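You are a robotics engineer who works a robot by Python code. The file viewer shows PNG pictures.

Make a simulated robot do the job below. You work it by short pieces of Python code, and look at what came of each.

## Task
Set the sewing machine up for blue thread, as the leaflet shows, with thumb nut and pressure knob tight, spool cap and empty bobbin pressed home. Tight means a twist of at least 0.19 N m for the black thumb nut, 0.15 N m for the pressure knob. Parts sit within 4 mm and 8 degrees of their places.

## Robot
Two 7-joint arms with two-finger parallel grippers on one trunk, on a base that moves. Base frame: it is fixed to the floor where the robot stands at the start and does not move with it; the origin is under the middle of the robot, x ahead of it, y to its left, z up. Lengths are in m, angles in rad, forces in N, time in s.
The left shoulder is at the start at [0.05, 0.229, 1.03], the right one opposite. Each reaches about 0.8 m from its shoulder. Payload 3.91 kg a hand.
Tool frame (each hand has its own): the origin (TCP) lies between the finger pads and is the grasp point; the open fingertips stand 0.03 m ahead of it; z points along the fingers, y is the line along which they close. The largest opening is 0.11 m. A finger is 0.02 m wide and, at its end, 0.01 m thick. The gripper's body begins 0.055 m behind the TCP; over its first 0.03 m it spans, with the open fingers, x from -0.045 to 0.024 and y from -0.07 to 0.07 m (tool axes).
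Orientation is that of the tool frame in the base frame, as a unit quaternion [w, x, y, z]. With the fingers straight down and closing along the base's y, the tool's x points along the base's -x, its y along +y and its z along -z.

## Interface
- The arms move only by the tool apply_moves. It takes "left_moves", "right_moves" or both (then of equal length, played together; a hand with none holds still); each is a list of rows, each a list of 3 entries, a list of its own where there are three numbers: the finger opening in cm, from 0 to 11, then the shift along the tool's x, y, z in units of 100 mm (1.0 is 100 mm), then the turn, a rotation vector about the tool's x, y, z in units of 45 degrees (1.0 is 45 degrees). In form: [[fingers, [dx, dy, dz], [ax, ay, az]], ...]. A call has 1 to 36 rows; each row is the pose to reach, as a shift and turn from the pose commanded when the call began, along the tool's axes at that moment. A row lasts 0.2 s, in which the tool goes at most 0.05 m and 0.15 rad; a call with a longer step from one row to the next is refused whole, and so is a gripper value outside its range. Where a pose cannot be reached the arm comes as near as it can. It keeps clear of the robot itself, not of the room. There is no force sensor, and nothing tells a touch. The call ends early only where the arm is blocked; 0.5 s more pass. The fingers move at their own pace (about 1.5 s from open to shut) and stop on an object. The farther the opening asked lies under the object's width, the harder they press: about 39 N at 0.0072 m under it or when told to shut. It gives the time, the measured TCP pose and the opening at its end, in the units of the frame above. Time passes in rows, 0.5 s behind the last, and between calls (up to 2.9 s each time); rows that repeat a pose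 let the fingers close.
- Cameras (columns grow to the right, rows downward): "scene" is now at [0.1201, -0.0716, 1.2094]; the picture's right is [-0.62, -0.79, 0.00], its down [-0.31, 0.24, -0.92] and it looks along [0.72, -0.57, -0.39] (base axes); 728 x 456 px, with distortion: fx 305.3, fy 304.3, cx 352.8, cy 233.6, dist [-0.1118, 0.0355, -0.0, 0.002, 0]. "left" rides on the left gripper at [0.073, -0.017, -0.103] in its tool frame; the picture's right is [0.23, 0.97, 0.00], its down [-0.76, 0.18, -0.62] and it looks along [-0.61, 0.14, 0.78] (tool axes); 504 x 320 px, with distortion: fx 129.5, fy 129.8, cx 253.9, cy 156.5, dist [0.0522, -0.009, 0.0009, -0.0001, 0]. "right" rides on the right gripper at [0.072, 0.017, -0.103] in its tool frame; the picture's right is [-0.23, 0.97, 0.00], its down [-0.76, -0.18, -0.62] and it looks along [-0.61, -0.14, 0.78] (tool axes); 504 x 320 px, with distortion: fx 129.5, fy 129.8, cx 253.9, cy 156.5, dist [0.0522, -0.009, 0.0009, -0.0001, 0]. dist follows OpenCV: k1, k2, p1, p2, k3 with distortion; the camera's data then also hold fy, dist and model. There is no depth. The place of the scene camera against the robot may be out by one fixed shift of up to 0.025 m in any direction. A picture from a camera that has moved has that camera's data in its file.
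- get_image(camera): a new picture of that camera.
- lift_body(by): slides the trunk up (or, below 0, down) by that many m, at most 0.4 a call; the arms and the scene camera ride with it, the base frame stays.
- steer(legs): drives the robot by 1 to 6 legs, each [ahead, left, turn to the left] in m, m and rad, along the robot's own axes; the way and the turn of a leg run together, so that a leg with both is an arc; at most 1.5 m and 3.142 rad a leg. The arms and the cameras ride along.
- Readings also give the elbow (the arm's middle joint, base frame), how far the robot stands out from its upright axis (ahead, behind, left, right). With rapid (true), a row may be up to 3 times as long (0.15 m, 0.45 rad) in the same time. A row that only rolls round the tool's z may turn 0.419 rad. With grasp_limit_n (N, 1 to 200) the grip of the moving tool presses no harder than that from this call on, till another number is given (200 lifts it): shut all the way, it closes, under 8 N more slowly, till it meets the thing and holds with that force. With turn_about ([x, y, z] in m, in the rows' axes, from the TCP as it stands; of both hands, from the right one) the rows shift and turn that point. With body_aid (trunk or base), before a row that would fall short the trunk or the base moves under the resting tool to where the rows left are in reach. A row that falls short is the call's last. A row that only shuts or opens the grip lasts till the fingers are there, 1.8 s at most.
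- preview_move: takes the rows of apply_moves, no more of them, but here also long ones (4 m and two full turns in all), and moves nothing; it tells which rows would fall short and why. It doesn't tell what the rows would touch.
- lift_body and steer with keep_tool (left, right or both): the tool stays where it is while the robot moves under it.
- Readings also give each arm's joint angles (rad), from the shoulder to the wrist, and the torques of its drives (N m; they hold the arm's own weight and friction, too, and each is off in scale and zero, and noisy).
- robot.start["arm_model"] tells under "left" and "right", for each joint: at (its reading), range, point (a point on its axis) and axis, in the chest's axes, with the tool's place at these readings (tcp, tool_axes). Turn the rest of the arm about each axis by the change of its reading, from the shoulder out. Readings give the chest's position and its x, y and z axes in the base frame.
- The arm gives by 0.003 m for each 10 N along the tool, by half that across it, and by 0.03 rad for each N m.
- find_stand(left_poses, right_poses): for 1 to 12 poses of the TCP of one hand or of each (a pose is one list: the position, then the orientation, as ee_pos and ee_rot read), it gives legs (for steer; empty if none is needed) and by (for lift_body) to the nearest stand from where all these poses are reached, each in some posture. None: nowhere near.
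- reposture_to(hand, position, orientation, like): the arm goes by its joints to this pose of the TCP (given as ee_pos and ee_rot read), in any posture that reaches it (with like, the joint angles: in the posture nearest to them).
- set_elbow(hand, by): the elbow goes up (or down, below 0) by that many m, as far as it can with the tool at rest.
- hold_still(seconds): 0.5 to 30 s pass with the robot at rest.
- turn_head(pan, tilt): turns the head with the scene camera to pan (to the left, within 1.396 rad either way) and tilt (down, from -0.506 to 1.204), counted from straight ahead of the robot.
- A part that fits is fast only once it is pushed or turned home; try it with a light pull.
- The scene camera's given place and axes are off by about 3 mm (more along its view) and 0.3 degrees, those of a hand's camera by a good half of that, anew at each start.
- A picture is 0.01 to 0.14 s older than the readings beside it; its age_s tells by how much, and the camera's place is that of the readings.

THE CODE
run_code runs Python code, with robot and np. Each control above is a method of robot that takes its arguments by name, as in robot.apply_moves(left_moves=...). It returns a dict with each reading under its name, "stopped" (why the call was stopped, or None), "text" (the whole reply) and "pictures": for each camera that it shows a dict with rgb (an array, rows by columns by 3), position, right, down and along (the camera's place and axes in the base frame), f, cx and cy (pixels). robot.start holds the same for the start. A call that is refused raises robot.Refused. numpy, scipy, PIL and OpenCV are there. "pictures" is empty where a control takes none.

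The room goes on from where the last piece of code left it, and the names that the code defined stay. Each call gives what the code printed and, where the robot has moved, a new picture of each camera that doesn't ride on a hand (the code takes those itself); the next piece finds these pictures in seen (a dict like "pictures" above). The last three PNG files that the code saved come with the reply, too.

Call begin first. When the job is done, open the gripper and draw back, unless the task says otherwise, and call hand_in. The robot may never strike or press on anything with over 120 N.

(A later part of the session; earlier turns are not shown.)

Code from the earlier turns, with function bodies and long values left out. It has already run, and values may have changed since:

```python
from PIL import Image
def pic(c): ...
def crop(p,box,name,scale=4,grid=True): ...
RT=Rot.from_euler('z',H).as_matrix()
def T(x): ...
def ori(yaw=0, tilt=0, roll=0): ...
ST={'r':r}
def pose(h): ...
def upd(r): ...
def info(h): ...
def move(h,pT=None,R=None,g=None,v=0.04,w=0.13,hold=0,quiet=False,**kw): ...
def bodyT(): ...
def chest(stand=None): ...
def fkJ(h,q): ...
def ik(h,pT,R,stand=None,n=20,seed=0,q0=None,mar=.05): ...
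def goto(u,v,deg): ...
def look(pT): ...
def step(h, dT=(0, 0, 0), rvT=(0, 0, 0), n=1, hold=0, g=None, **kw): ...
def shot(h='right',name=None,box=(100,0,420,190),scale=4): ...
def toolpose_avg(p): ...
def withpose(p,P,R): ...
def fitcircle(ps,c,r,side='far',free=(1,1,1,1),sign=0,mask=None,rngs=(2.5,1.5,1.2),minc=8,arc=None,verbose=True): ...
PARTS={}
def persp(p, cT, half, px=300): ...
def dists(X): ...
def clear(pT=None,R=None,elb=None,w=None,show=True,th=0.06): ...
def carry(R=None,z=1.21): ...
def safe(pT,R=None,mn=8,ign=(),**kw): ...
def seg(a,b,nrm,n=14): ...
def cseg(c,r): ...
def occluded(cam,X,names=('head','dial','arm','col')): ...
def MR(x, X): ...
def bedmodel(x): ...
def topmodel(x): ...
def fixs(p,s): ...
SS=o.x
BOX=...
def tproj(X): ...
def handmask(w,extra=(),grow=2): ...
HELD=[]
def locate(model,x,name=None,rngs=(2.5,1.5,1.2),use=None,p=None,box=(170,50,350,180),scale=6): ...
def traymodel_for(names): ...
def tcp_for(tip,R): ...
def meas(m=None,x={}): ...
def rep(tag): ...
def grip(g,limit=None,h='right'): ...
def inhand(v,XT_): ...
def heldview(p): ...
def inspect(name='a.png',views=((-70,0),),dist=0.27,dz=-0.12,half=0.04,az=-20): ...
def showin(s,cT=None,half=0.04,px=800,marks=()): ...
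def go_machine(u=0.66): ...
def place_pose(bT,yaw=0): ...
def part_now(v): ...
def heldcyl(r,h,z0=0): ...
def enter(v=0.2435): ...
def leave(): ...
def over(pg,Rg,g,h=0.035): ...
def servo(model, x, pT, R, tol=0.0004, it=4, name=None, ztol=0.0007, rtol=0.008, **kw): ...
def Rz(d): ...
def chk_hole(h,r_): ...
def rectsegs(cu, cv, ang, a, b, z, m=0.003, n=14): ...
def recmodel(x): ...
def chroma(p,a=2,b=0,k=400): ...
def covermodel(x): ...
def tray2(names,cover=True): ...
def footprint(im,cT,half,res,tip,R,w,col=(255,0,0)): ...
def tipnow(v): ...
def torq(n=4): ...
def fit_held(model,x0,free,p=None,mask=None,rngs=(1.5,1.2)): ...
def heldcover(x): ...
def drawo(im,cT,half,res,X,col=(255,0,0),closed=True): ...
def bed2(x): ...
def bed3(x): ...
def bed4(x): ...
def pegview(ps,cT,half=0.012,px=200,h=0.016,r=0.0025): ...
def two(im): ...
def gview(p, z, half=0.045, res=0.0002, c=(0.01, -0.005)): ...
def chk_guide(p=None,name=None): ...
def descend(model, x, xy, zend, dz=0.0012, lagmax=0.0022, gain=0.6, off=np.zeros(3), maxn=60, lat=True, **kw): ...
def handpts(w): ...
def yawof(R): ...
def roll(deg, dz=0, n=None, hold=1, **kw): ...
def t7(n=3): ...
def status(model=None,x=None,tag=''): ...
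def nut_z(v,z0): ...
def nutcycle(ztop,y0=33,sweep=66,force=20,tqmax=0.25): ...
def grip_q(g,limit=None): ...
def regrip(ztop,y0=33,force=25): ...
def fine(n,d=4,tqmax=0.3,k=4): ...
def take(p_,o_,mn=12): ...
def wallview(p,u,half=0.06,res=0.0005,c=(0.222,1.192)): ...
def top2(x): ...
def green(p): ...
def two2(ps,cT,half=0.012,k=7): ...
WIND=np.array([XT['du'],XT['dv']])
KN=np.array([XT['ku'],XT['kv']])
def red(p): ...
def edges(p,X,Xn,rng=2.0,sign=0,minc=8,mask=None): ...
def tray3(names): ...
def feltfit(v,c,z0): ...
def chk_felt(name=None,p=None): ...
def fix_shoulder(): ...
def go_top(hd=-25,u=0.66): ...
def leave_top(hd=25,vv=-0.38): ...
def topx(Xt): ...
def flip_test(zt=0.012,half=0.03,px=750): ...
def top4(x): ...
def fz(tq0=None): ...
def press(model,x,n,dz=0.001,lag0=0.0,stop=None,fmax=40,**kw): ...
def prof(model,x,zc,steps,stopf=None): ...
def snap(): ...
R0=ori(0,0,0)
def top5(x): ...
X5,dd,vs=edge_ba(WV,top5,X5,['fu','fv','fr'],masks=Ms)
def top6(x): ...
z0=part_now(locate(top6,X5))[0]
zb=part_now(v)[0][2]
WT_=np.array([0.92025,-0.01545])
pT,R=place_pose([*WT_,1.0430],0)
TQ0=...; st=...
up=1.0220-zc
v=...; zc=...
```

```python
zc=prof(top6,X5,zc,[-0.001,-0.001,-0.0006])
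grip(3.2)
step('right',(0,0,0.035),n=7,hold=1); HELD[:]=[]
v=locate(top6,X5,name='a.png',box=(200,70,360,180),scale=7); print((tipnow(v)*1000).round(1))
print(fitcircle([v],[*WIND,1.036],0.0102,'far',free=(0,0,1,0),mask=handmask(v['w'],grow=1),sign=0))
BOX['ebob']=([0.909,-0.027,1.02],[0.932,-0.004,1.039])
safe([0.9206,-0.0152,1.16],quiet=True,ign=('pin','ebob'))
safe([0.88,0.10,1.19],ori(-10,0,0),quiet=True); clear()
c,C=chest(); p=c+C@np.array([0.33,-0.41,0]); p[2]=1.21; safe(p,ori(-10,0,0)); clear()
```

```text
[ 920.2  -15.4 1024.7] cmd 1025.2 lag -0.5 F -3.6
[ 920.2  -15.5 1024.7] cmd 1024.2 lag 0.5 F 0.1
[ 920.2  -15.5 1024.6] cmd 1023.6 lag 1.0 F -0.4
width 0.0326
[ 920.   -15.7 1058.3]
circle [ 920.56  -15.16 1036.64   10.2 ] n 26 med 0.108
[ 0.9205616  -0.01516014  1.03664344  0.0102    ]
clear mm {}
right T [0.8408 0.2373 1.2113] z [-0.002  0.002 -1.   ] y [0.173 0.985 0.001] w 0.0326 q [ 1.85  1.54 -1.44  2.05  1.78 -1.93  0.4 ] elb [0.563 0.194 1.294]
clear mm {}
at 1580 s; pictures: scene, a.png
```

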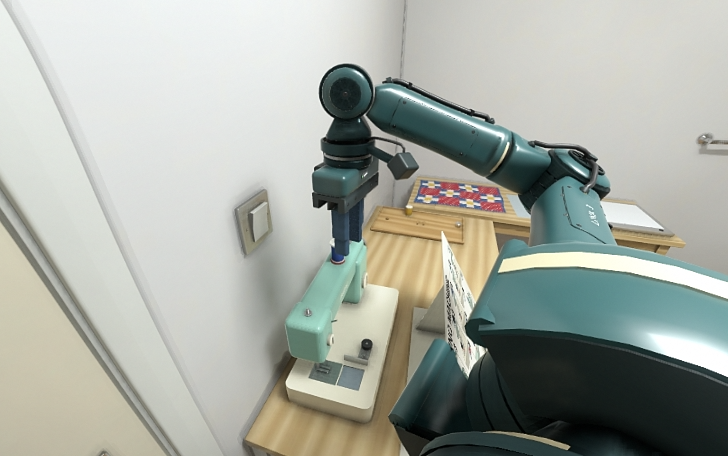

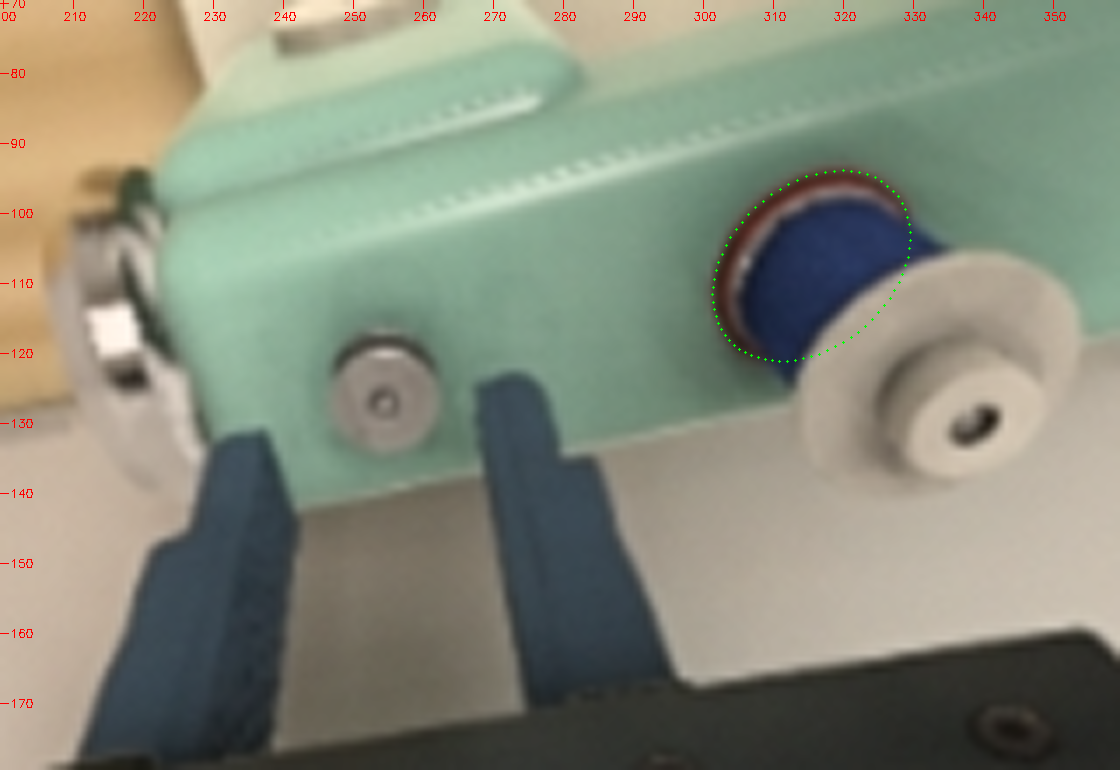

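```python
(x,y),h,z=bodyT()
goto(x,0.76,h); goto(0.11,0.76,25); goto(0.11,-0.38,25); goto(0.15,-0.38,25); info('right')
KB=PARTS['knob'][:2].copy(); Rg=ori(0,0,0); pg=tcp_for([*KB,0.8075],Rg)
q0=np.array(ST['r']['right_joint angles']); (x,y),h,z=bodyT()
for z,p in ((1.284,[pg[0]-0.01,pg[1],1.05]),(1.224,pg)):
    for yw in (0,90,-60):
        print(yw,[(a[0].round(2),a[1].round(3),round(a[2],2)) for a in ik('right',p,ori(yw,0,0),stand=(x,y,h,z),n=1,q0=q0)])
```

```text
body (array([0.66 , 0.761]), np.float64(-18.6), 1.2823) [0.375, 0.295, 0.439, 0.598]
body (array([0.112, 0.764]), np.float64(24.9), 1.2829) [0.375, 0.295, 0.439, 0.599]
body (array([ 0.111, -0.379]), np.float64(24.9), 1.2824) [0.375, 0.295, 0.439, 0.598]
body (array([ 0.151, -0.382]), np.float64(24.5), 1.2819) [0.374, 0.295, 0.439, 0.598]
right T [ 0.6162 -0.6158  1.2124] z [-0.002 -0.001 -1.   ] y [-0.549  0.836  0.   ] w 0.0326 q [ 1.85  1.53 -1.44  2.05  1.78 -1.93  0.4 ] elb [ 0.445 -0.836  1.295]
0 [(array([ 1.56,  1.61, -1.72,  2.21,  1.47, -1.44,  1.03]), array([ 0.427, -0.849,  1.281]), np.float64(0.3))]
90 [(array([ 1.57,  1.61, -1.73,  2.21,  1.47, -1.44, -0.53]), array([ 0.427, -0.849,  1.281]), np.float64(0.3))]
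-60 [(array([ 1.57,  1.61, -1.73,  2.21,  1.47, -1.44,  2.08]), array([ 0.427, -0.849,  1.281]), np.float64(0.3))]
0 [(array([ 1.35,  1.39, -2.02,  1.96,  1.24, -0.98,  1.11]), array([ 0.48 , -0.815,  1.2  ]), np.float64(0.55))]
90 [(array([ 1.34,  1.39, -2.  ,  1.96,  1.24, -0.98, -0.46]), array([ 0.479, -0.816,  1.199]), np.float64(0.55))]
-60 [(array([ 1.33,  1.39, -2.  ,  1.96,  1.24, -0.99,  2.16]), array([ 0.479, -0.816,  1.199]), np.float64(0.55))]
at 1597 s; pictures: scene
```

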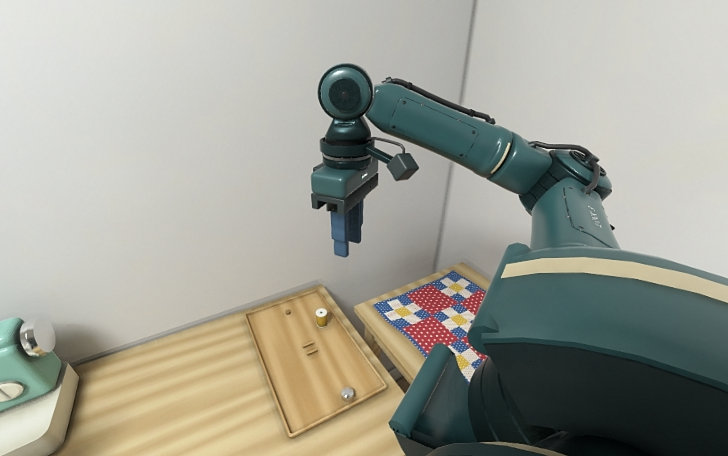

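```python
over(pg,Rg,5.0,h=0.028)
KV=[shot()]
for yw in (90,170,-80,0):
    if yw==-80: move('right',pg+[0,0,0.028],ori(60,0,0),quiet=True)
    move('right',pg+[0,0,0.028],ori(yw,0,0),hold=1,quiet=True); KV.append(shot())
info('right')
ims=[persp(p,np.array([*KB,0.813]),0.03,400)[0] for p in KV[:4]]
Image.fromarray(np.vstack([np.hstack(ims[:2]),np.hstack(ims[2:4])])).resize((1200,1200),Image.BICUBIC).save('a.png')
```

```text
right T [ 0.6067 -0.6036  0.8655] z [ 0.004 -0.001 -1.   ] y [ 0.007  1.    -0.001] w 0.0495 q [ 1.34  1.43 -1.96  1.99  1.25 -1.03  1.09] elb [ 0.471 -0.82   1.214]
right T [ 0.6075 -0.6033  0.8643] z [ 0.005 -0.003 -1.   ] y [-0.004  1.    -0.003] w 0.0495 q [ 1.24  1.43 -1.85  1.98  1.24 -1.04  1.08] elb [ 0.471 -0.818  1.212]
at 1617 s; pictures: scene, a.png
```

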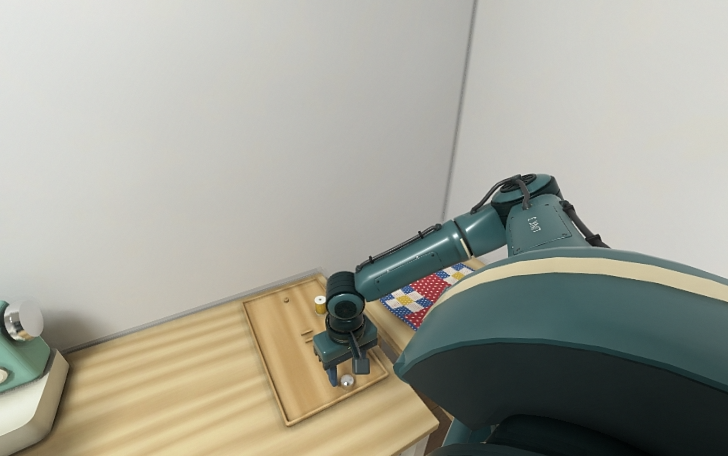

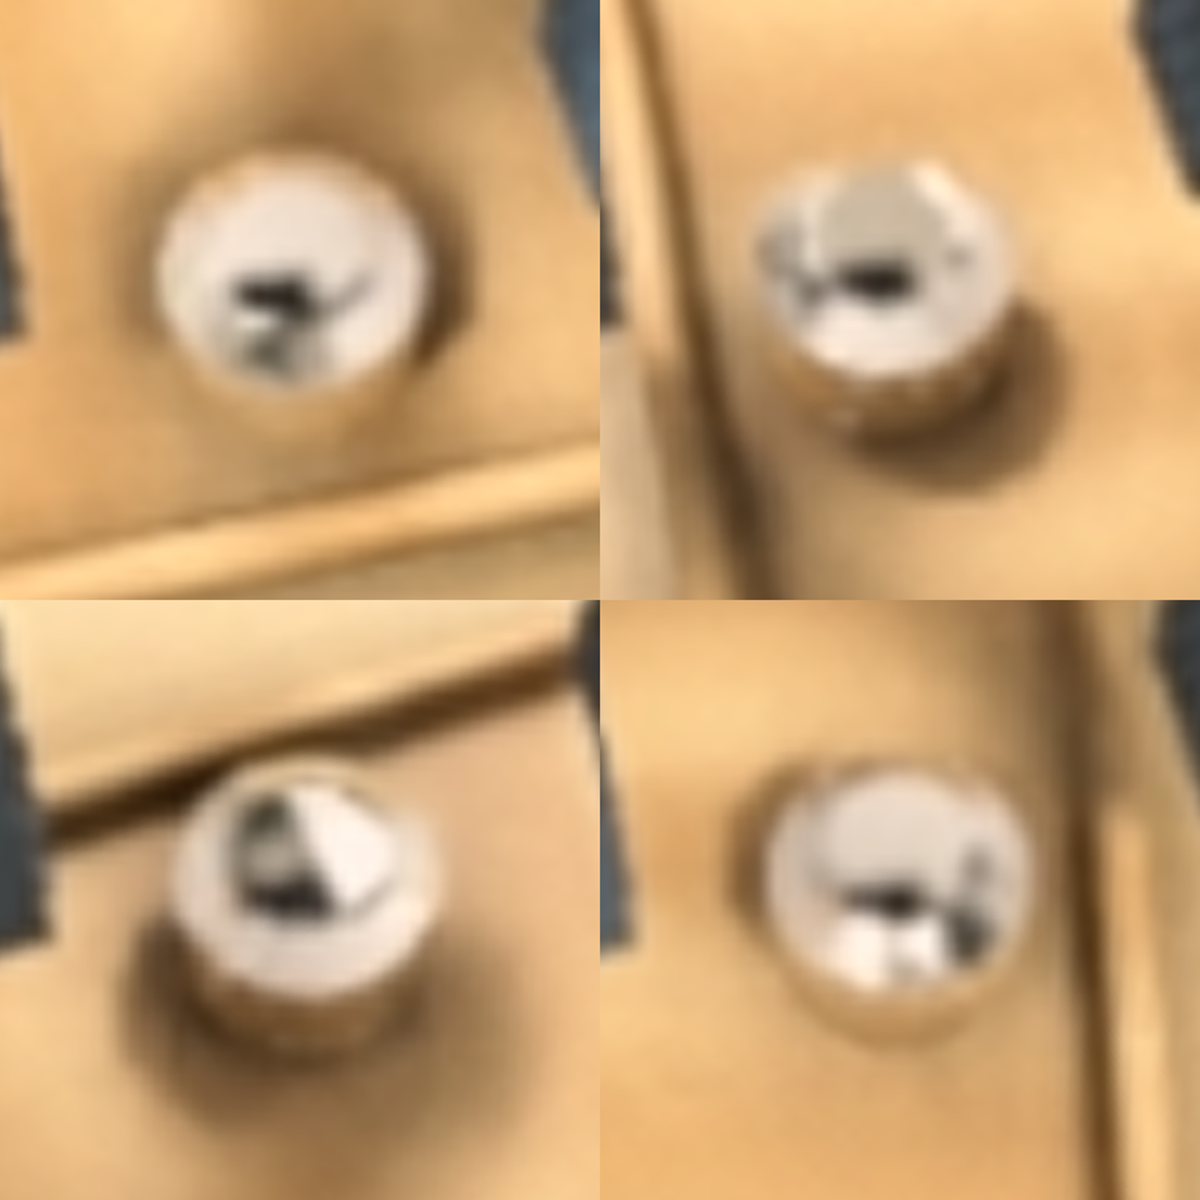

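```python
def bluish(p):
    im=p['rgb'].astype(float); g=np.clip((im[...,2]+10)/(im[...,0]+10),0,1.0)*255
    q=dict(p); q['rgb']=np.repeat(g[...,None],3,2).astype(np.uint8)
    for k in list(q):
        if k in('gray','g','grey'): q.pop(k)
    return q
print(KV[0].keys())
KVb=[bluish(withpose(p,*toolpose_avg(p))) for p in KV]
for z in (0.8175,0.8205):
    print(z)
    for p in KVb: fitcircle([p],[*KB,z],0.0125,'all',free=(1,1,0,1),sign=-1,mask=False)
c=fitcircle(KVb,[*KB,0.819],0.0125,'all',free=(1,1,1,1),sign=-1,mask=False)
ims=[persp(p,np.array([*KB,0.813]),0.03,400)[0] for p in KVb[:4]]
Image.fromarray(np.vstack([np.hstack(ims[:2]),np.hstack(ims[2:4])])).save('a.png')
```

```text
dict_keys(['position', 'right', 'down', 'along', 'f', 'cx', 'cy', 'fy', 'dist', 'model', 'age_s', 'rgb', 'pose', 'w'])
0.8175
circle [ 607.23 -603.4   817.5    13.38] n 68 med 0.134
circle [ 606.06 -603.62  817.5    12.16] n 68 med 0.129
circle [ 605.17 -603.25  817.5    13.55] n 65 med 0.13
circle [ 606.97 -604.78  817.5    12.07] n 54 med 0.132
circle [ 606.66 -603.46  817.5    13.41] n 69 med 0.235
0.8205
circle [ 605.78 -603.04  820.5    13.12] n 68 med 0.128
circle [ 605.72 -605.07  820.5    11.92] n 68 med 0.13
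circle [ 606.54 -603.82  820.5    13.29] n 65 med 0.13
circle [ 605.72 -604.07  820.5    13.13] n 54 med 0.1
circle [ 605.21 -603.08  820.5    13.14] n 69 med 0.236
circle [ 605.98 -603.25  819.56   13.21] n 307 med 0.256
at 1617 s; pictures: a.png
```

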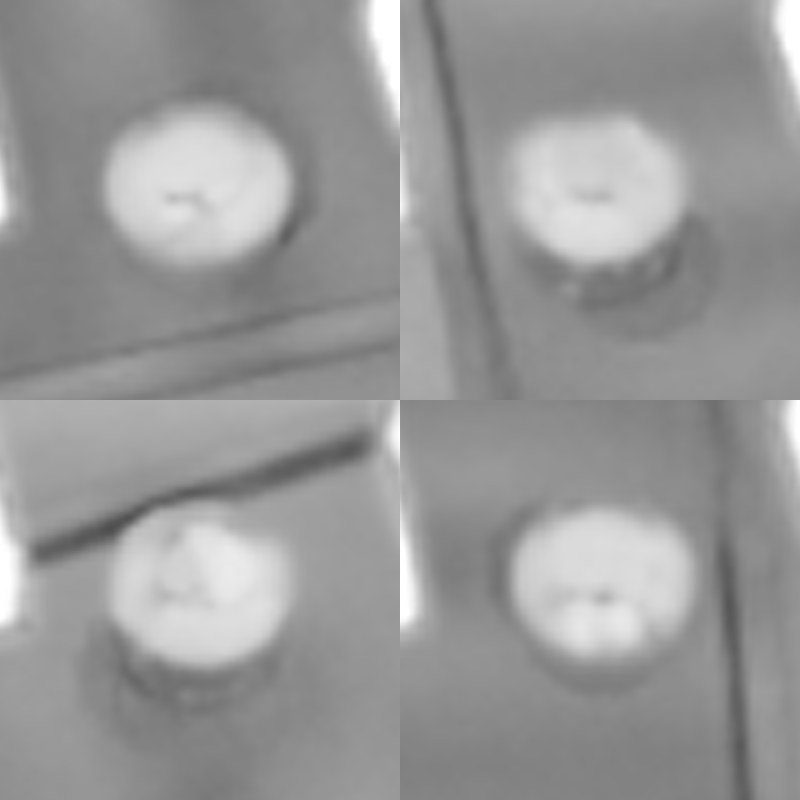

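```python
c=fitcircle(KVb,[*KB,0.8195],0.0132,'near',free=(1,1,1,1),sign=-1,mask=False)
for p in KVb: fitcircle([p],c[:3],c[3],'near',free=(1,1,0,0),sign=-1,mask=False)
KC=c.copy()
def kmod(x): return {'k':(*cseg(KC[:3],KC[3]),-2,'near',8)}
for p in KV:
    v=locate(kmod,{},p=p); print((v['dd'][:3]*1000).round(2))
```

```text
circle [ 606.25 -603.32  820.12   13.46] n 148 med 0.17
circle [ 606.38 -603.27  820.12   13.46] n 32 med 0.103
circle [ 606.   -603.07  820.12   13.46] n 32 med 0.164
circle [ 606.28 -603.64  820.12   13.46] n 32 med 0.12
circle [ 605.74 -604.72  820.12   13.46] n 30 med 0.11
circle [ 606.09 -603.25  820.12   13.46] n 31 med 0.16
[-0.04 -0.02 -0.1 ]
[ 0.08 -0.3   0.07]
[0.1  0.27 0.13]
[ 0.87  0.92 -0.47]
[ 0.17 -0.15 -0.05]
at 1617 s; pictures: none, as the robot has not moved
```

```python
KB=KC[:2].copy(); grip(3.8)
IH={'b':np.array([0,0.00025,0.03]),'R':Rg.T@RT}; HELD[:]=[]
v=servo(kmod,{},tcp_for([*KB,0.828],Rg),Rg,tol=0.0004,it=4)
v,st=descend(kmod,{},KB,0.8088,dz=0.0025,lagmax=0.0035); print(st)
v=servo(kmod,{},tcp_for([KB[0],KB[1]-0.00025,0.8085],Rg),Rg,tol=0.0003,it=4,name='a.png')
v0=v; print((tipnow(v)*1000).round(2), (inhand(v,[*KB,0.8051])*1000).round(2), (T(ST['r']['right_ee_pos'])*1000).round(1))
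grip(0,25)
v=locate(kmod,{},name='b.png',box=(200,90,310,170),scale=9); print((tipnow(v)*1000).round(2),(inhand(v,[*KB,0.8051])*1000).round(2),(T(ST['r']['right_ee_pos'])*1000).round(1))
```

```text
width 0.038
 err mm [-1.01 -0.9  -6.21] mrad [ 1.7  5.7 -2.8] corr [0.2 0.2 0. ]
 err mm [-0.19  0.01 -0.02] mrad [ 1.6  5.3 -4.3] corr [-0.1  0.6 -0.3]
828.0(-0.1,-0.3|0.0) 826.1(-0.3,-0.2|0.6) 823.7(-0.5,-0.1|0.7) 820.3(-0.5,-0.2|-0.1) 818.7(0.0,1.0|0.7) 815.8(0.1,0.1|0.4) 814.3(1.0,-0.5|1.3) 810.8(-0.0,-0.0|0.3) 808.5(-0.2,-0.1|0.0)
False
 err mm [-0.14 -0.04  0.03] mrad [ 1.2  4.5 -3.4] corr [-0.   0.1 -0.2]
[ 606.38 -603.53  808.47] [ 0.14  0.21 33.37] [ 606.6 -603.   838.9]
width 0.0252
[ 606.21 -603.43  808.51] [-0.02  0.11 33.41] [ 606.6 -603.1  838.8]
at 1625 s; pictures: scene, a.png, b.png
```

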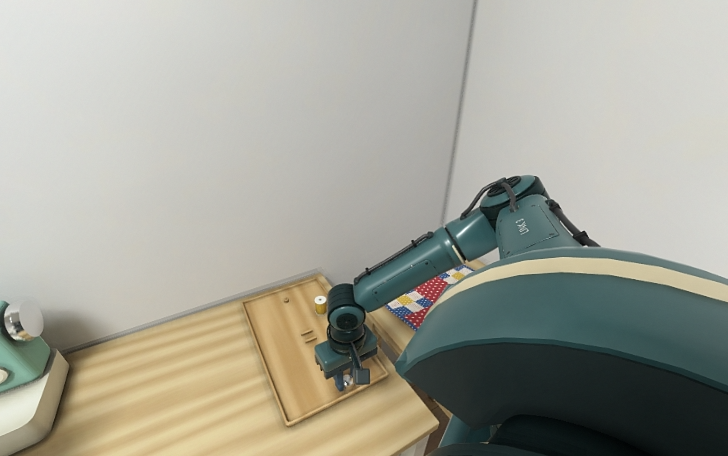

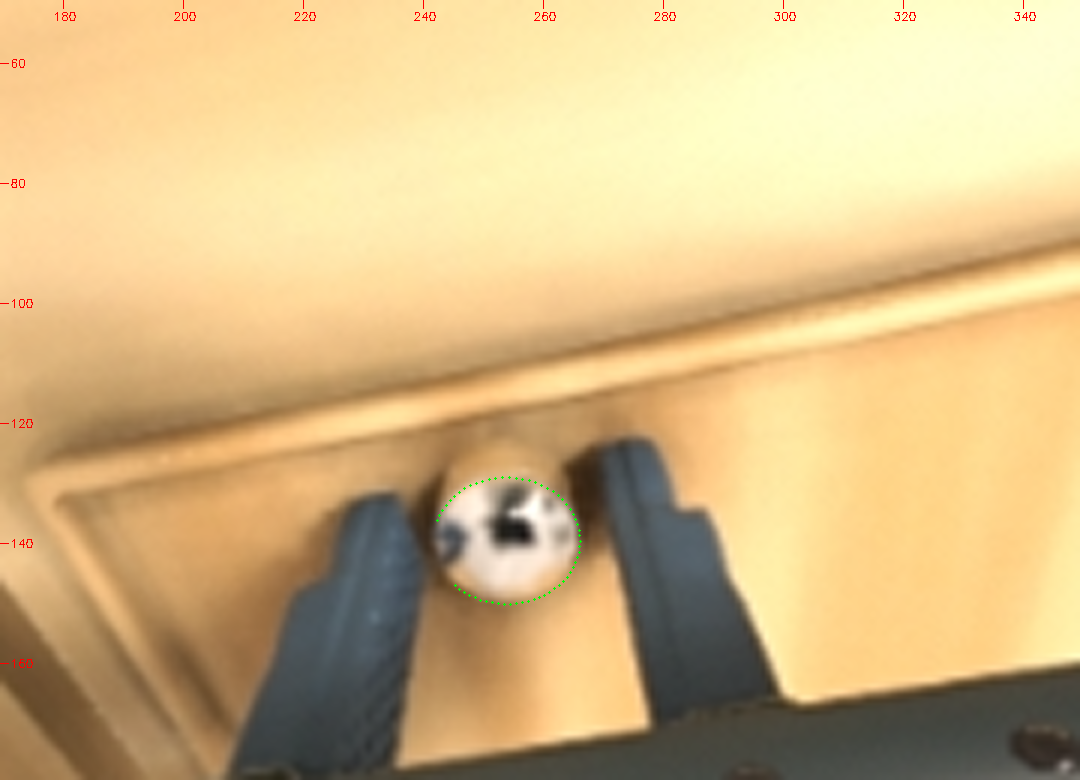

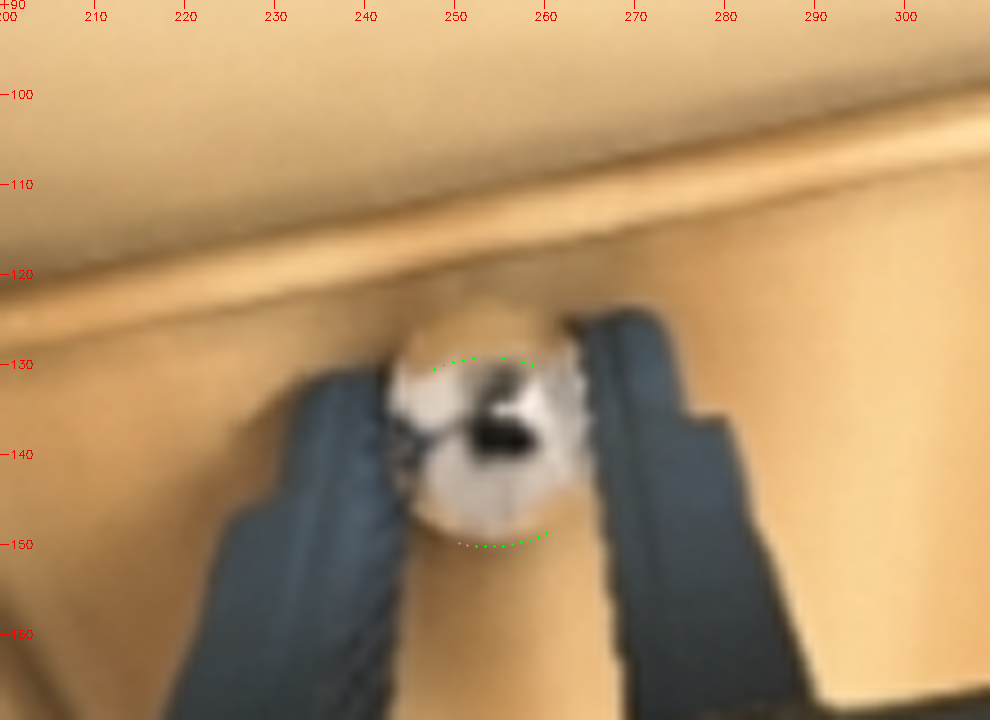

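```python
IH={'b':np.array([0.00005,0.00025,0.0334]),'R':v['tool'][1].T@RT}; HELD[:]=heldcyl(0.0135,0.017)
step('right',(0,0,0.03),n=8,hold=1); print(ST['r']['right_gripper_width'])
p=shot(); Image.fromarray(crop(p,(170,60,340,170),None,6)).save('b.png')
P,_=pose('right'); q=T(P)
move('right',[q[0]+0.02,q[1]+0.03,1.0],ori(20,0,0),quiet=True)
upd(robot.lift_body(by=0.06))
carry(ori(25,0,0)); print(bodyT())
P,R=pose('right'); look(T(P+R@np.array([0,0,0.02])))
s=fixs(pic('scene'),SS); Image.fromarray(persp(s,T(P+R@np.array([0,0,0.022])),0.035,900)[0]).save('a.png')
```

```text
0.0252
right T [ 0.6337 -0.5764  1.2079] z [ 0.     0.004 -1.   ] y [-0.427  0.904  0.004] w 0.0252 q [ 1.81  1.4  -1.44  2.    1.77 -1.88  0.62] elb [ 0.478 -0.815  1.303]
(array([ 0.151, -0.382]), np.float64(24.5), 1.2827)
at 1632 s; pictures: scene, b.png, a.png
```

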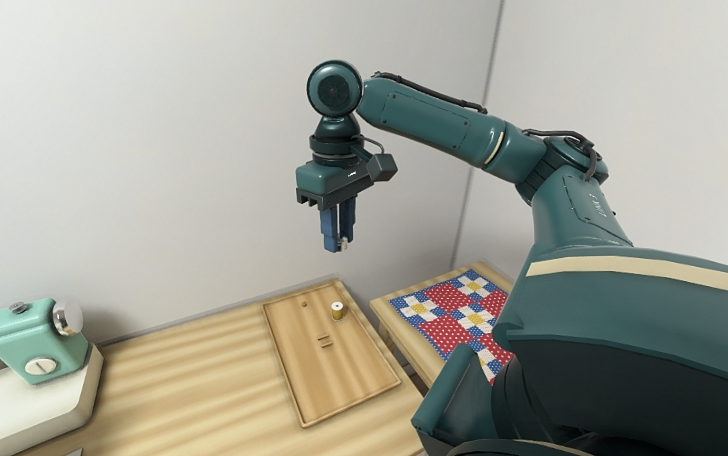

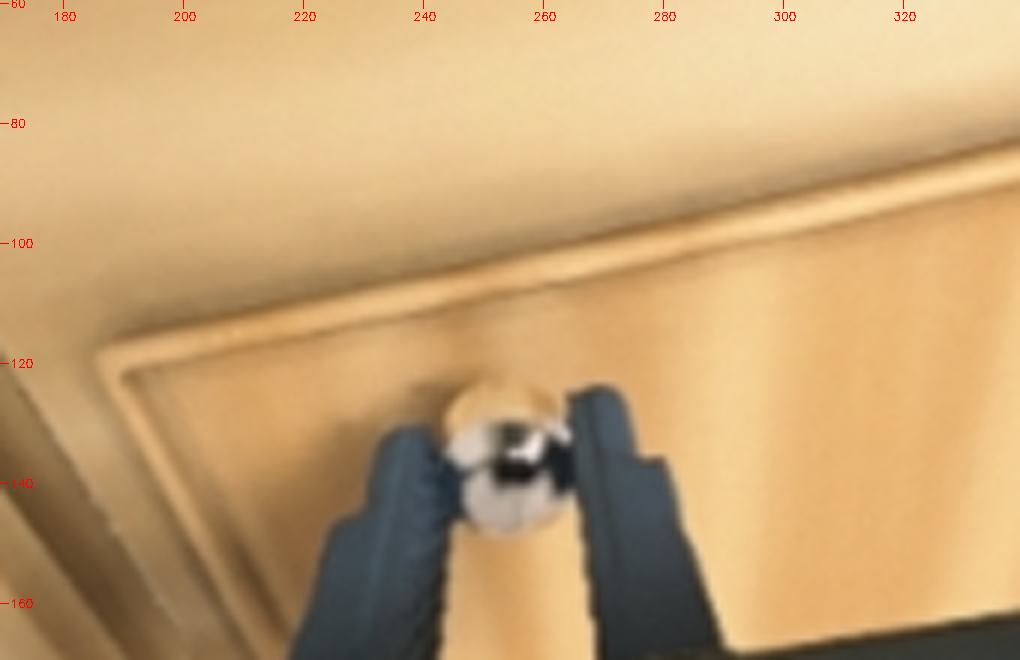

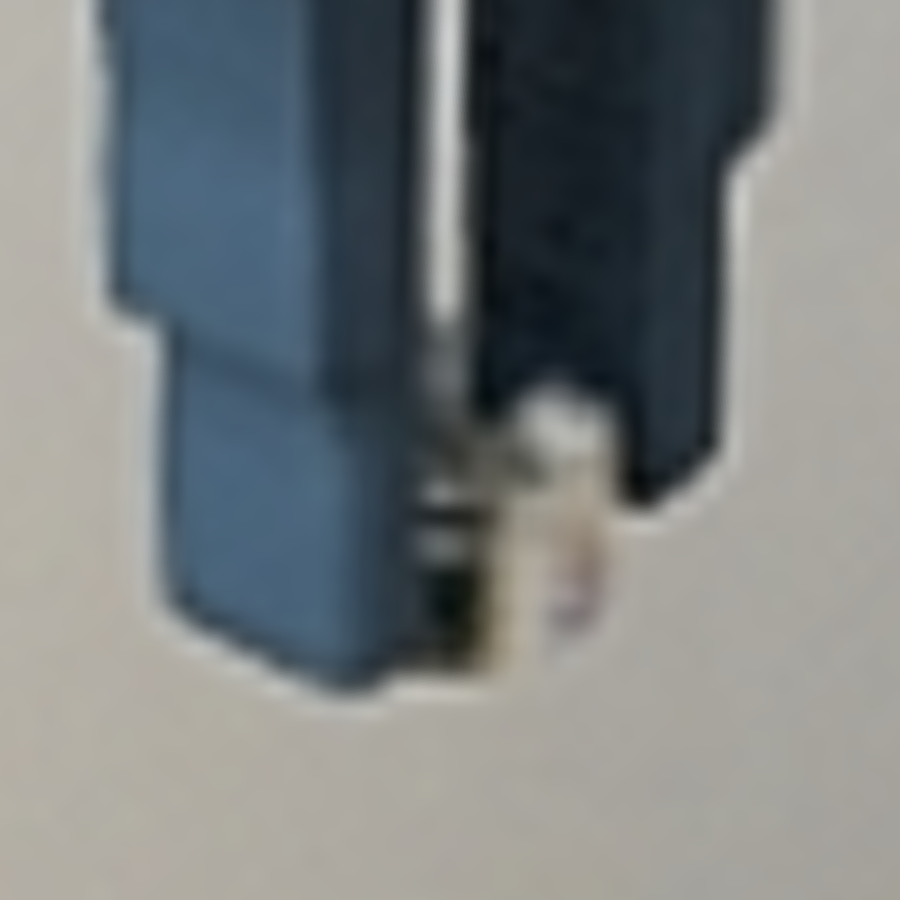

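```python
go_top(hd=-25); look([0.92,0.24,1.08])
for z in (1.057,1.075):
  for yw in (-50,-40,-30,-15,0,15,30,40,50):
    print(z,yw,clear([*KN,z],ori(yw,0,0),elb=[0.635,0.192,1.333],w=0.034,show=False,th=0.05))
```

```text
body (array([ 0.11 , -0.364]), np.float64(24.8), 1.2828) [0.408, 0.295, 0.439, 0.593]
body (array([0.112, 0.765]), np.float64(-25.4), 1.2824) [0.408, 0.295, 0.439, 0.593]
body (array([0.657, 0.749]), np.float64(-25.0), 1.2811) [0.408, 0.295, 0.439, 0.594]
body (array([0.663, 0.725]), np.float64(-25.1), 1.2831) [0.409, 0.295, 0.438, 0.594]
right T [0.8281 0.2286 1.2072] z [ 0.006  0.004 -1.   ] y [0.416 0.91  0.006] w 0.0252 q [ 1.81  1.4  -1.44  2.    1.76 -1.88  0.62] elb [0.542 0.192 1.303]
clear mm {}
1.057 -50 {'switch': 16, 'wall': 29, 'head': 39, 'arm': 39}
1.057 -40 {'switch': 21, 'wall': 33, 'head': 39, 'arm': 39}
1.057 -30 {'switch': 21, 'wall': 34, 'head': 39, 'arm': 39}
1.057 -15 {'switch': 21, 'wall': 34, 'head': 39, 'arm': 39}
1.057 0 {'switch': 20, 'wall': 33, 'head': 39, 'arm': 39}
1.057 15 {'switch': 21, 'wall': 34, 'head': 39, 'arm': 39}
1.057 30 {'switch': 21, 'wall': 34, 'head': 39, 'arm': 39}
1.057 40 {'switch': 20, 'wall': 33, 'head': 39, 'arm': 39}
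1.057 50 {'switch': 16, 'wall': 29, 'head': 39, 'arm': 39}
1.075 -50 {'switch': 16, 'wall': 29}
1.075 -40 {'switch': 21, 'wall': 33}
1.075 -30 {'switch': 21, 'wall': 34}
1.075 -15 {'switch': 21, 'wall': 34}
1.075 0 {'switch': 20, 'wall': 33}
1.075 15 {'switch': 21, 'wall': 34}
1.075 30 {'switch': 21, 'wall': 34}
1.075 40 {'switch': 20, 'wall': 33}
1.075 50 {'switch': 16, 'wall': 29}
at 1650 s; pictures: scene
```

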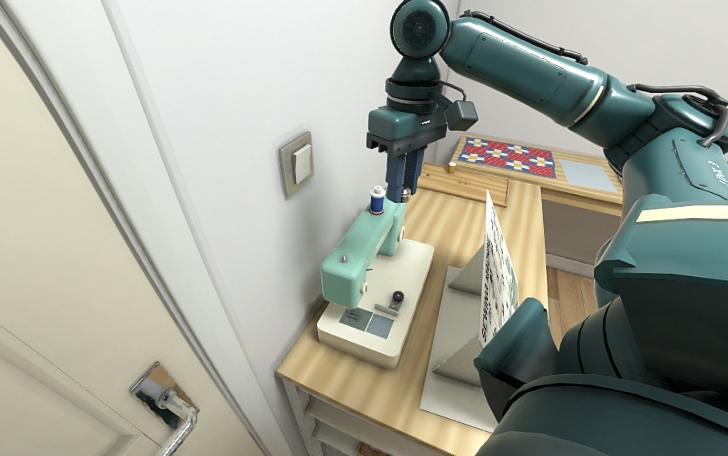

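```python
safe([0.885,KN[1],1.12],R0,quiet=True)
NV=[]
for p,yw in (([*KN,1.112],0),([*KN,1.10],38),([*KN,1.10],-38),([KN[0]-0.04,KN[1],1.095],0),([*KN,1.095],0)):
    safe(p,ori(yw,0,0),hold=1,quiet=True,mn=14); NV.append(shot())
info('right'); clear()
def top7(x):
    C=top6(x); C.pop('knob'); C.pop('knobb'); return C
ims=[]
for p in NV:
    v=locate(top6,X5,p=p,name='t.png',box=(130,20,400,170),scale=3); ims.append(np.array(Image.open('t.png')))
    v2=locate(top7,X5,p=p)
    print((v['dd']*1000).round(2),((tipnow(v2)-tipnow(v))*1000).round(2))
Image.fromarray(np.vstack([np.hstack(ims[1:3]),np.hstack(ims[3:5])])).save('a.png')
```

```text
right T [0.9194 0.2454 1.0948] z [-0.004 -0.003 -1.   ] y [ 0.005  1.    -0.003] w 0.0252 q [ 1.58  1.15 -1.57  1.84  1.57 -1.58  0.26] elb [0.624 0.19  1.287]
clear mm {'switch': 26, 'wall': 33}
[ 0.7  -0.95  0.99 -0.81 -0.28  0.83] [-0.31 -0.02 -0.14]
[ 0.04 -0.36  0.59  0.25 -0.6   1.88] [-0.15 -0.05 -0.06]
[ 0.29 -0.11  0.28  0.52  0.16 -1.29] [-0.1  -0.24  0.07]
[ 0.33 -0.03  0.68 -0.83 -0.35 -0.44] [0. 0. 0.]
[ 0.53  0.24  0.5  -0.23  0.02  0.7 ] [-0.05 -0.19 -0.08]
at 1659 s; pictures: scene, t.png, a.png
```

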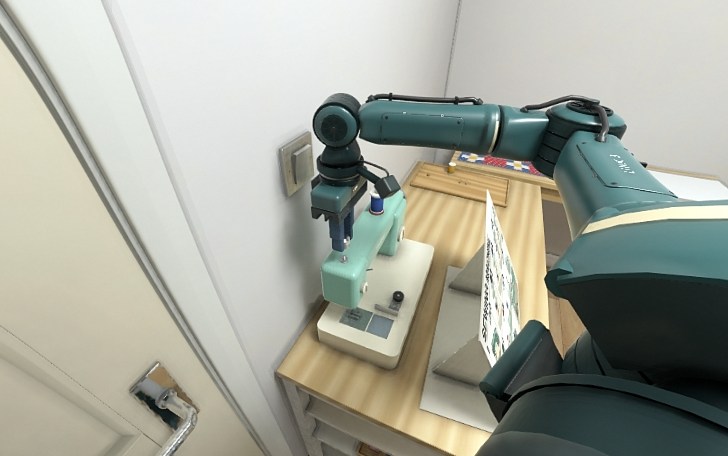

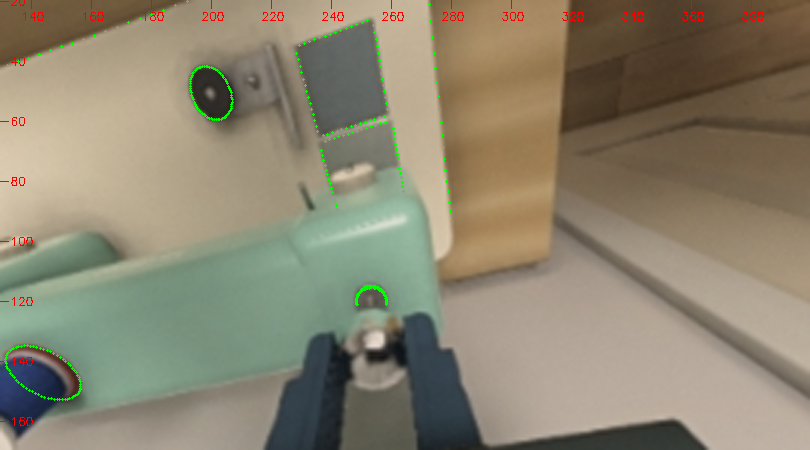

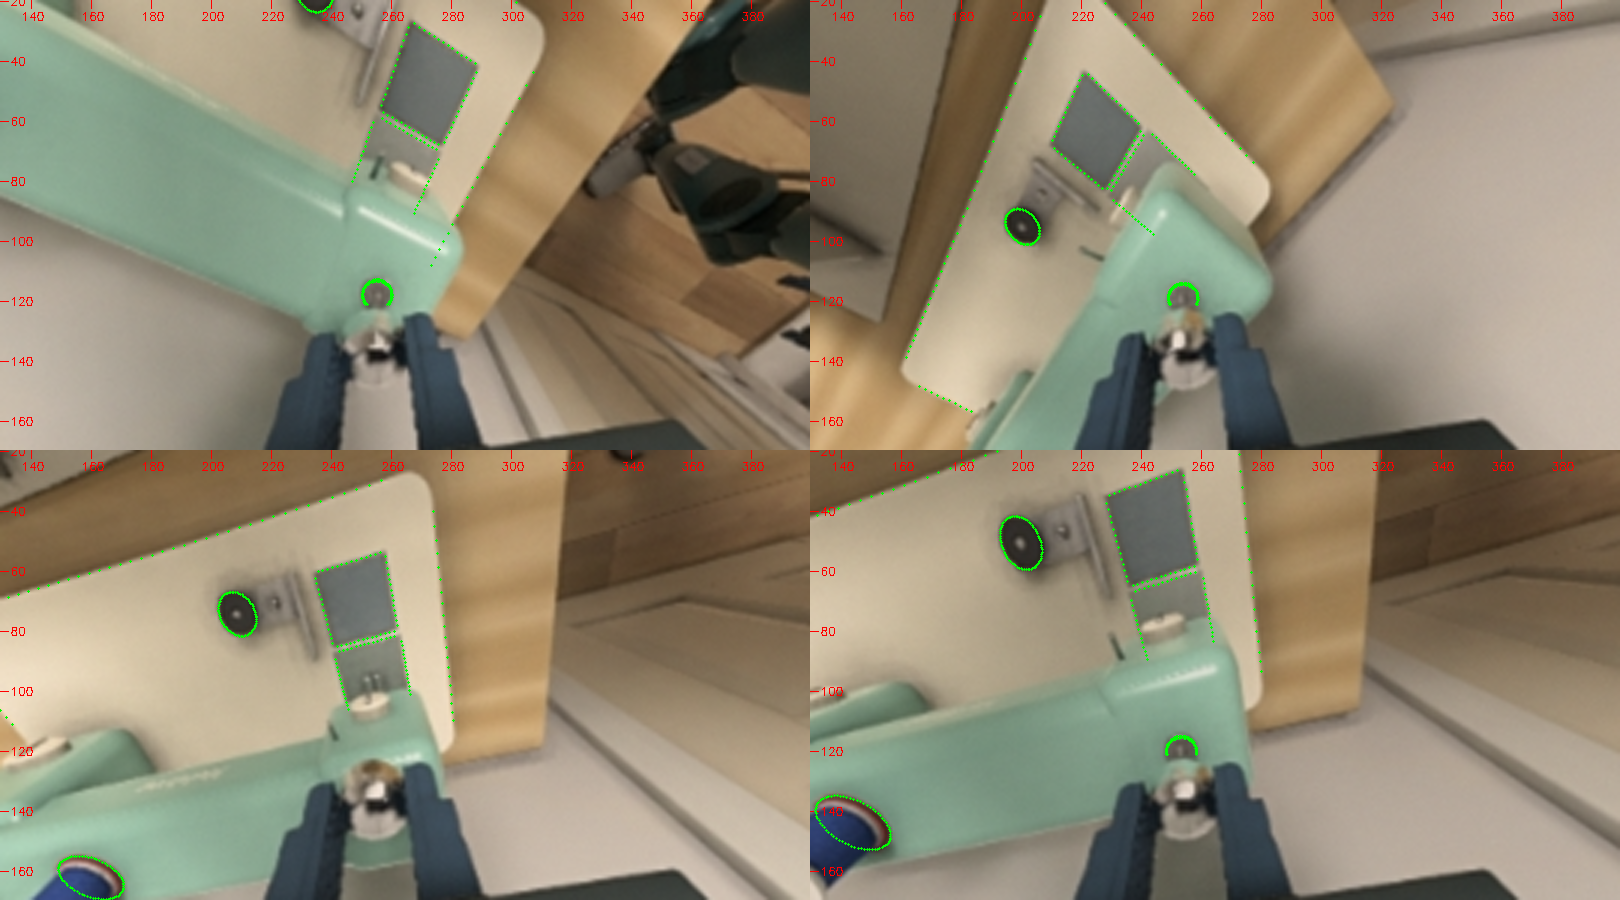

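```python
KT=np.array(KN)+[-0.00012,-0.00012]
pT,R=place_pose([*KT,1.0420],0)
safe(pT+[0,0,0.003],R,hold=1,quiet=True)
v=servo(top7,X5,pT,R,tol=0.0003,it=5); print((part_now(v)[0]*1000).round(1),part_now(v)[1].round(4))
s=fixs(pic('scene'),SS); ia=persp(s,np.array([*KN,1.04]),0.03,600)[0]
TQ0=torq(3)
v,st=descend(top7,X5,KT,1.0235,dz=0.0011,lagmax=0.0024); print(st,'F %.1f'%fz())
zc=part_now(v)[0][2]-ST['lag']
v=locate(top7,X5,name='b.png',box=(210,100,300,165),scale=11)
s=fixs(pic('scene'),SS); Image.fromarray(np.hstack([ia,persp(s,np.array([*KN,1.04]),0.03,600)[0]])).save('a.png')
```

```text
err mm [-1.67  0.86 -3.48] mrad [-1.5  1.4 -0.5] corr [-0.1 -0.4  0.1]
 err mm [ 0.36 -0.09  0.15] mrad [-0.9  1.3  0.3] corr [-0.  -0.5 -0.3]
 err mm [0.36 0.05 0.16] mrad [-1.4  1.2  0.5] corr [-0.1 -0.5 -0.3]
 err mm [-0.66 -0.33 -0.79] mrad [-2.   1.3 -0.2] corr [ 0.1 -0.9  1. ]
 err mm [ 0.06  0.28 -0.78] mrad [-2.4  1.4  0.5] corr [-0.2 -0.2  0.5]
[ 919.5  243.8 1042.8] [-0.0014 -0.0024  1.    ]
1042.7(0.1,0.2|0.0) 1041.1(0.2,0.3|-0.5) 1039.6(0.4,-0.8|-0.8) 1038.4(-0.8,-0.2|-0.9) 1037.1(0.6,0.4|-1.1) 1036.1(0.2,0.3|-1.0) 1035.3(0.4,0.2|-0.8) 1034.1(0.3,0.4|-0.9) 1033.0(-0.4,-0.4|-0.9) 1032.8(-0.2,-0.4|0.0) 1031.0(-0.3,-0.1|-0.7) 1030.1(-0.3,0.1|-0.4) 1030.2(-0.3,0.2|0.7) 1030.2(-0.2,0.1|1.8) 1030.1(-0.3,0.2|2.9)
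True F 8.3
at 1670 s; pictures: scene, b.png, a.png
```

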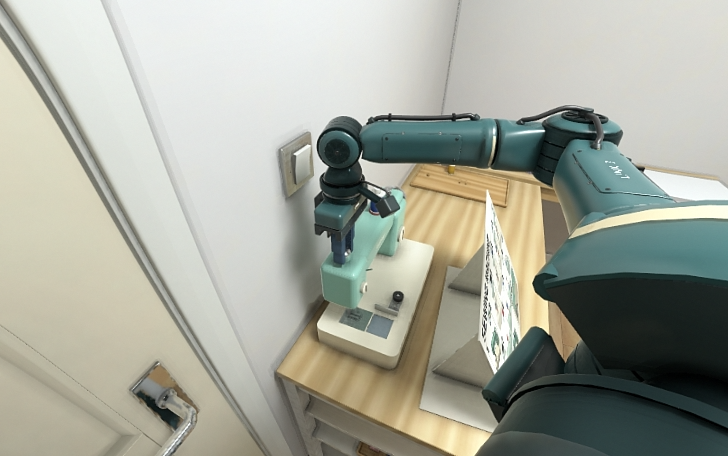

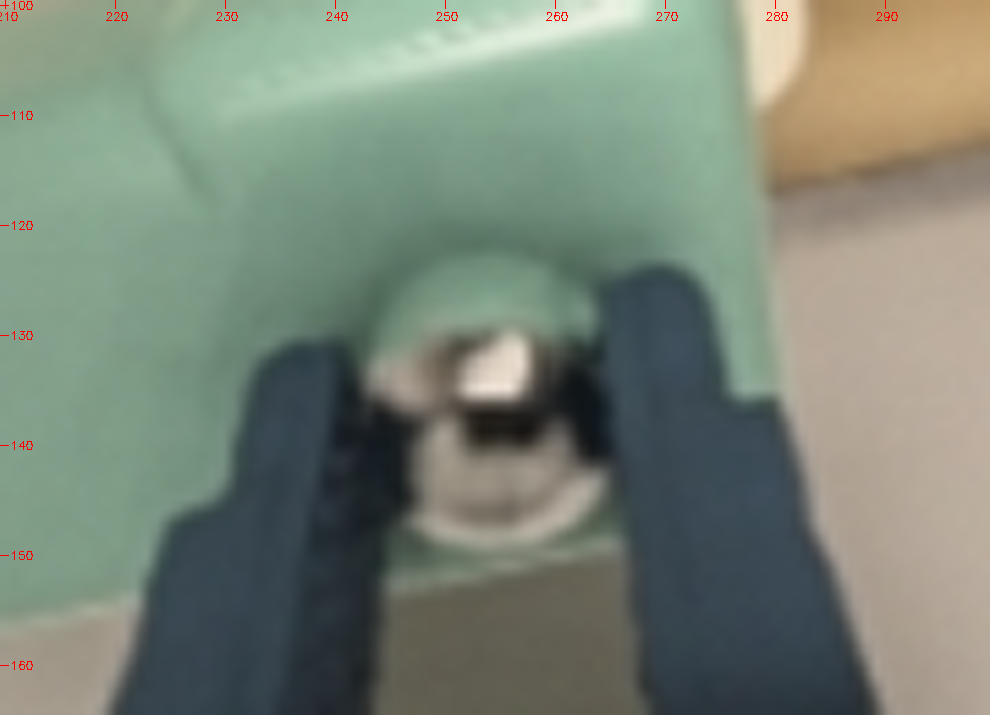

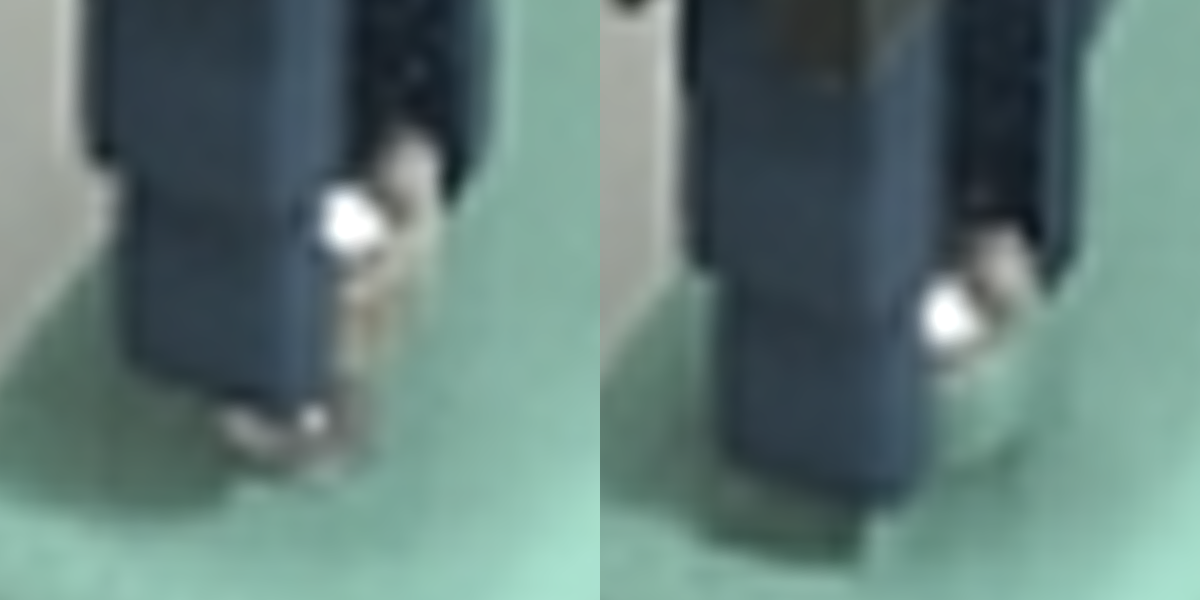

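```python
step('right',(0,0,0.0014),hold=1); zc+=0.0014
for d in ((0.002,0,0),(-0.004,0,0),(0.002,0.002,0),(0,-0.004,0),(0,0.002,0)):
    step('right',d,hold=1); print((part_now(locate(top7,X5))[0]*1000).round(1))
roll(-38); status(top7,X5,'back')
for k in range(4):
    roll(19,dz=0.0001); zc-=0.0001; status(top7,X5)
clear()
v=locate(top7,X5,name='b.png',box=(210,100,300,165),scale=11)
```

```text
[ 919.9  243.9 1030. ]
[ 919.7  244.  1030.1]
[ 919.8  243.9 1030. ]
[ 919.9  243.8 1030.1]
[ 919.8  243.8 1030.1]
back yaw 37.9 [ 918.9  243.7 1029.1] t7 -0.133 w 0.0248
 yaw 19.5 [ 919.2  243.6 1028.8] t7 0.040 w 0.0245
 yaw 0.3 [ 919.2  243.8 1028.6] t7 0.037 w 0.0245
 yaw -18.6 [ 919.3  243.9 1028.6] t7 0.050 w 0.0245
 yaw -37.6 [ 919.3  243.9 1028.2] t7 0.037 w 0.0245
clear mm {'switch': 23, 'wall': 36, 'head': 43, 'arm': 43, 'fore_switch': 55}
at 1681 s; pictures: scene, b.png
```

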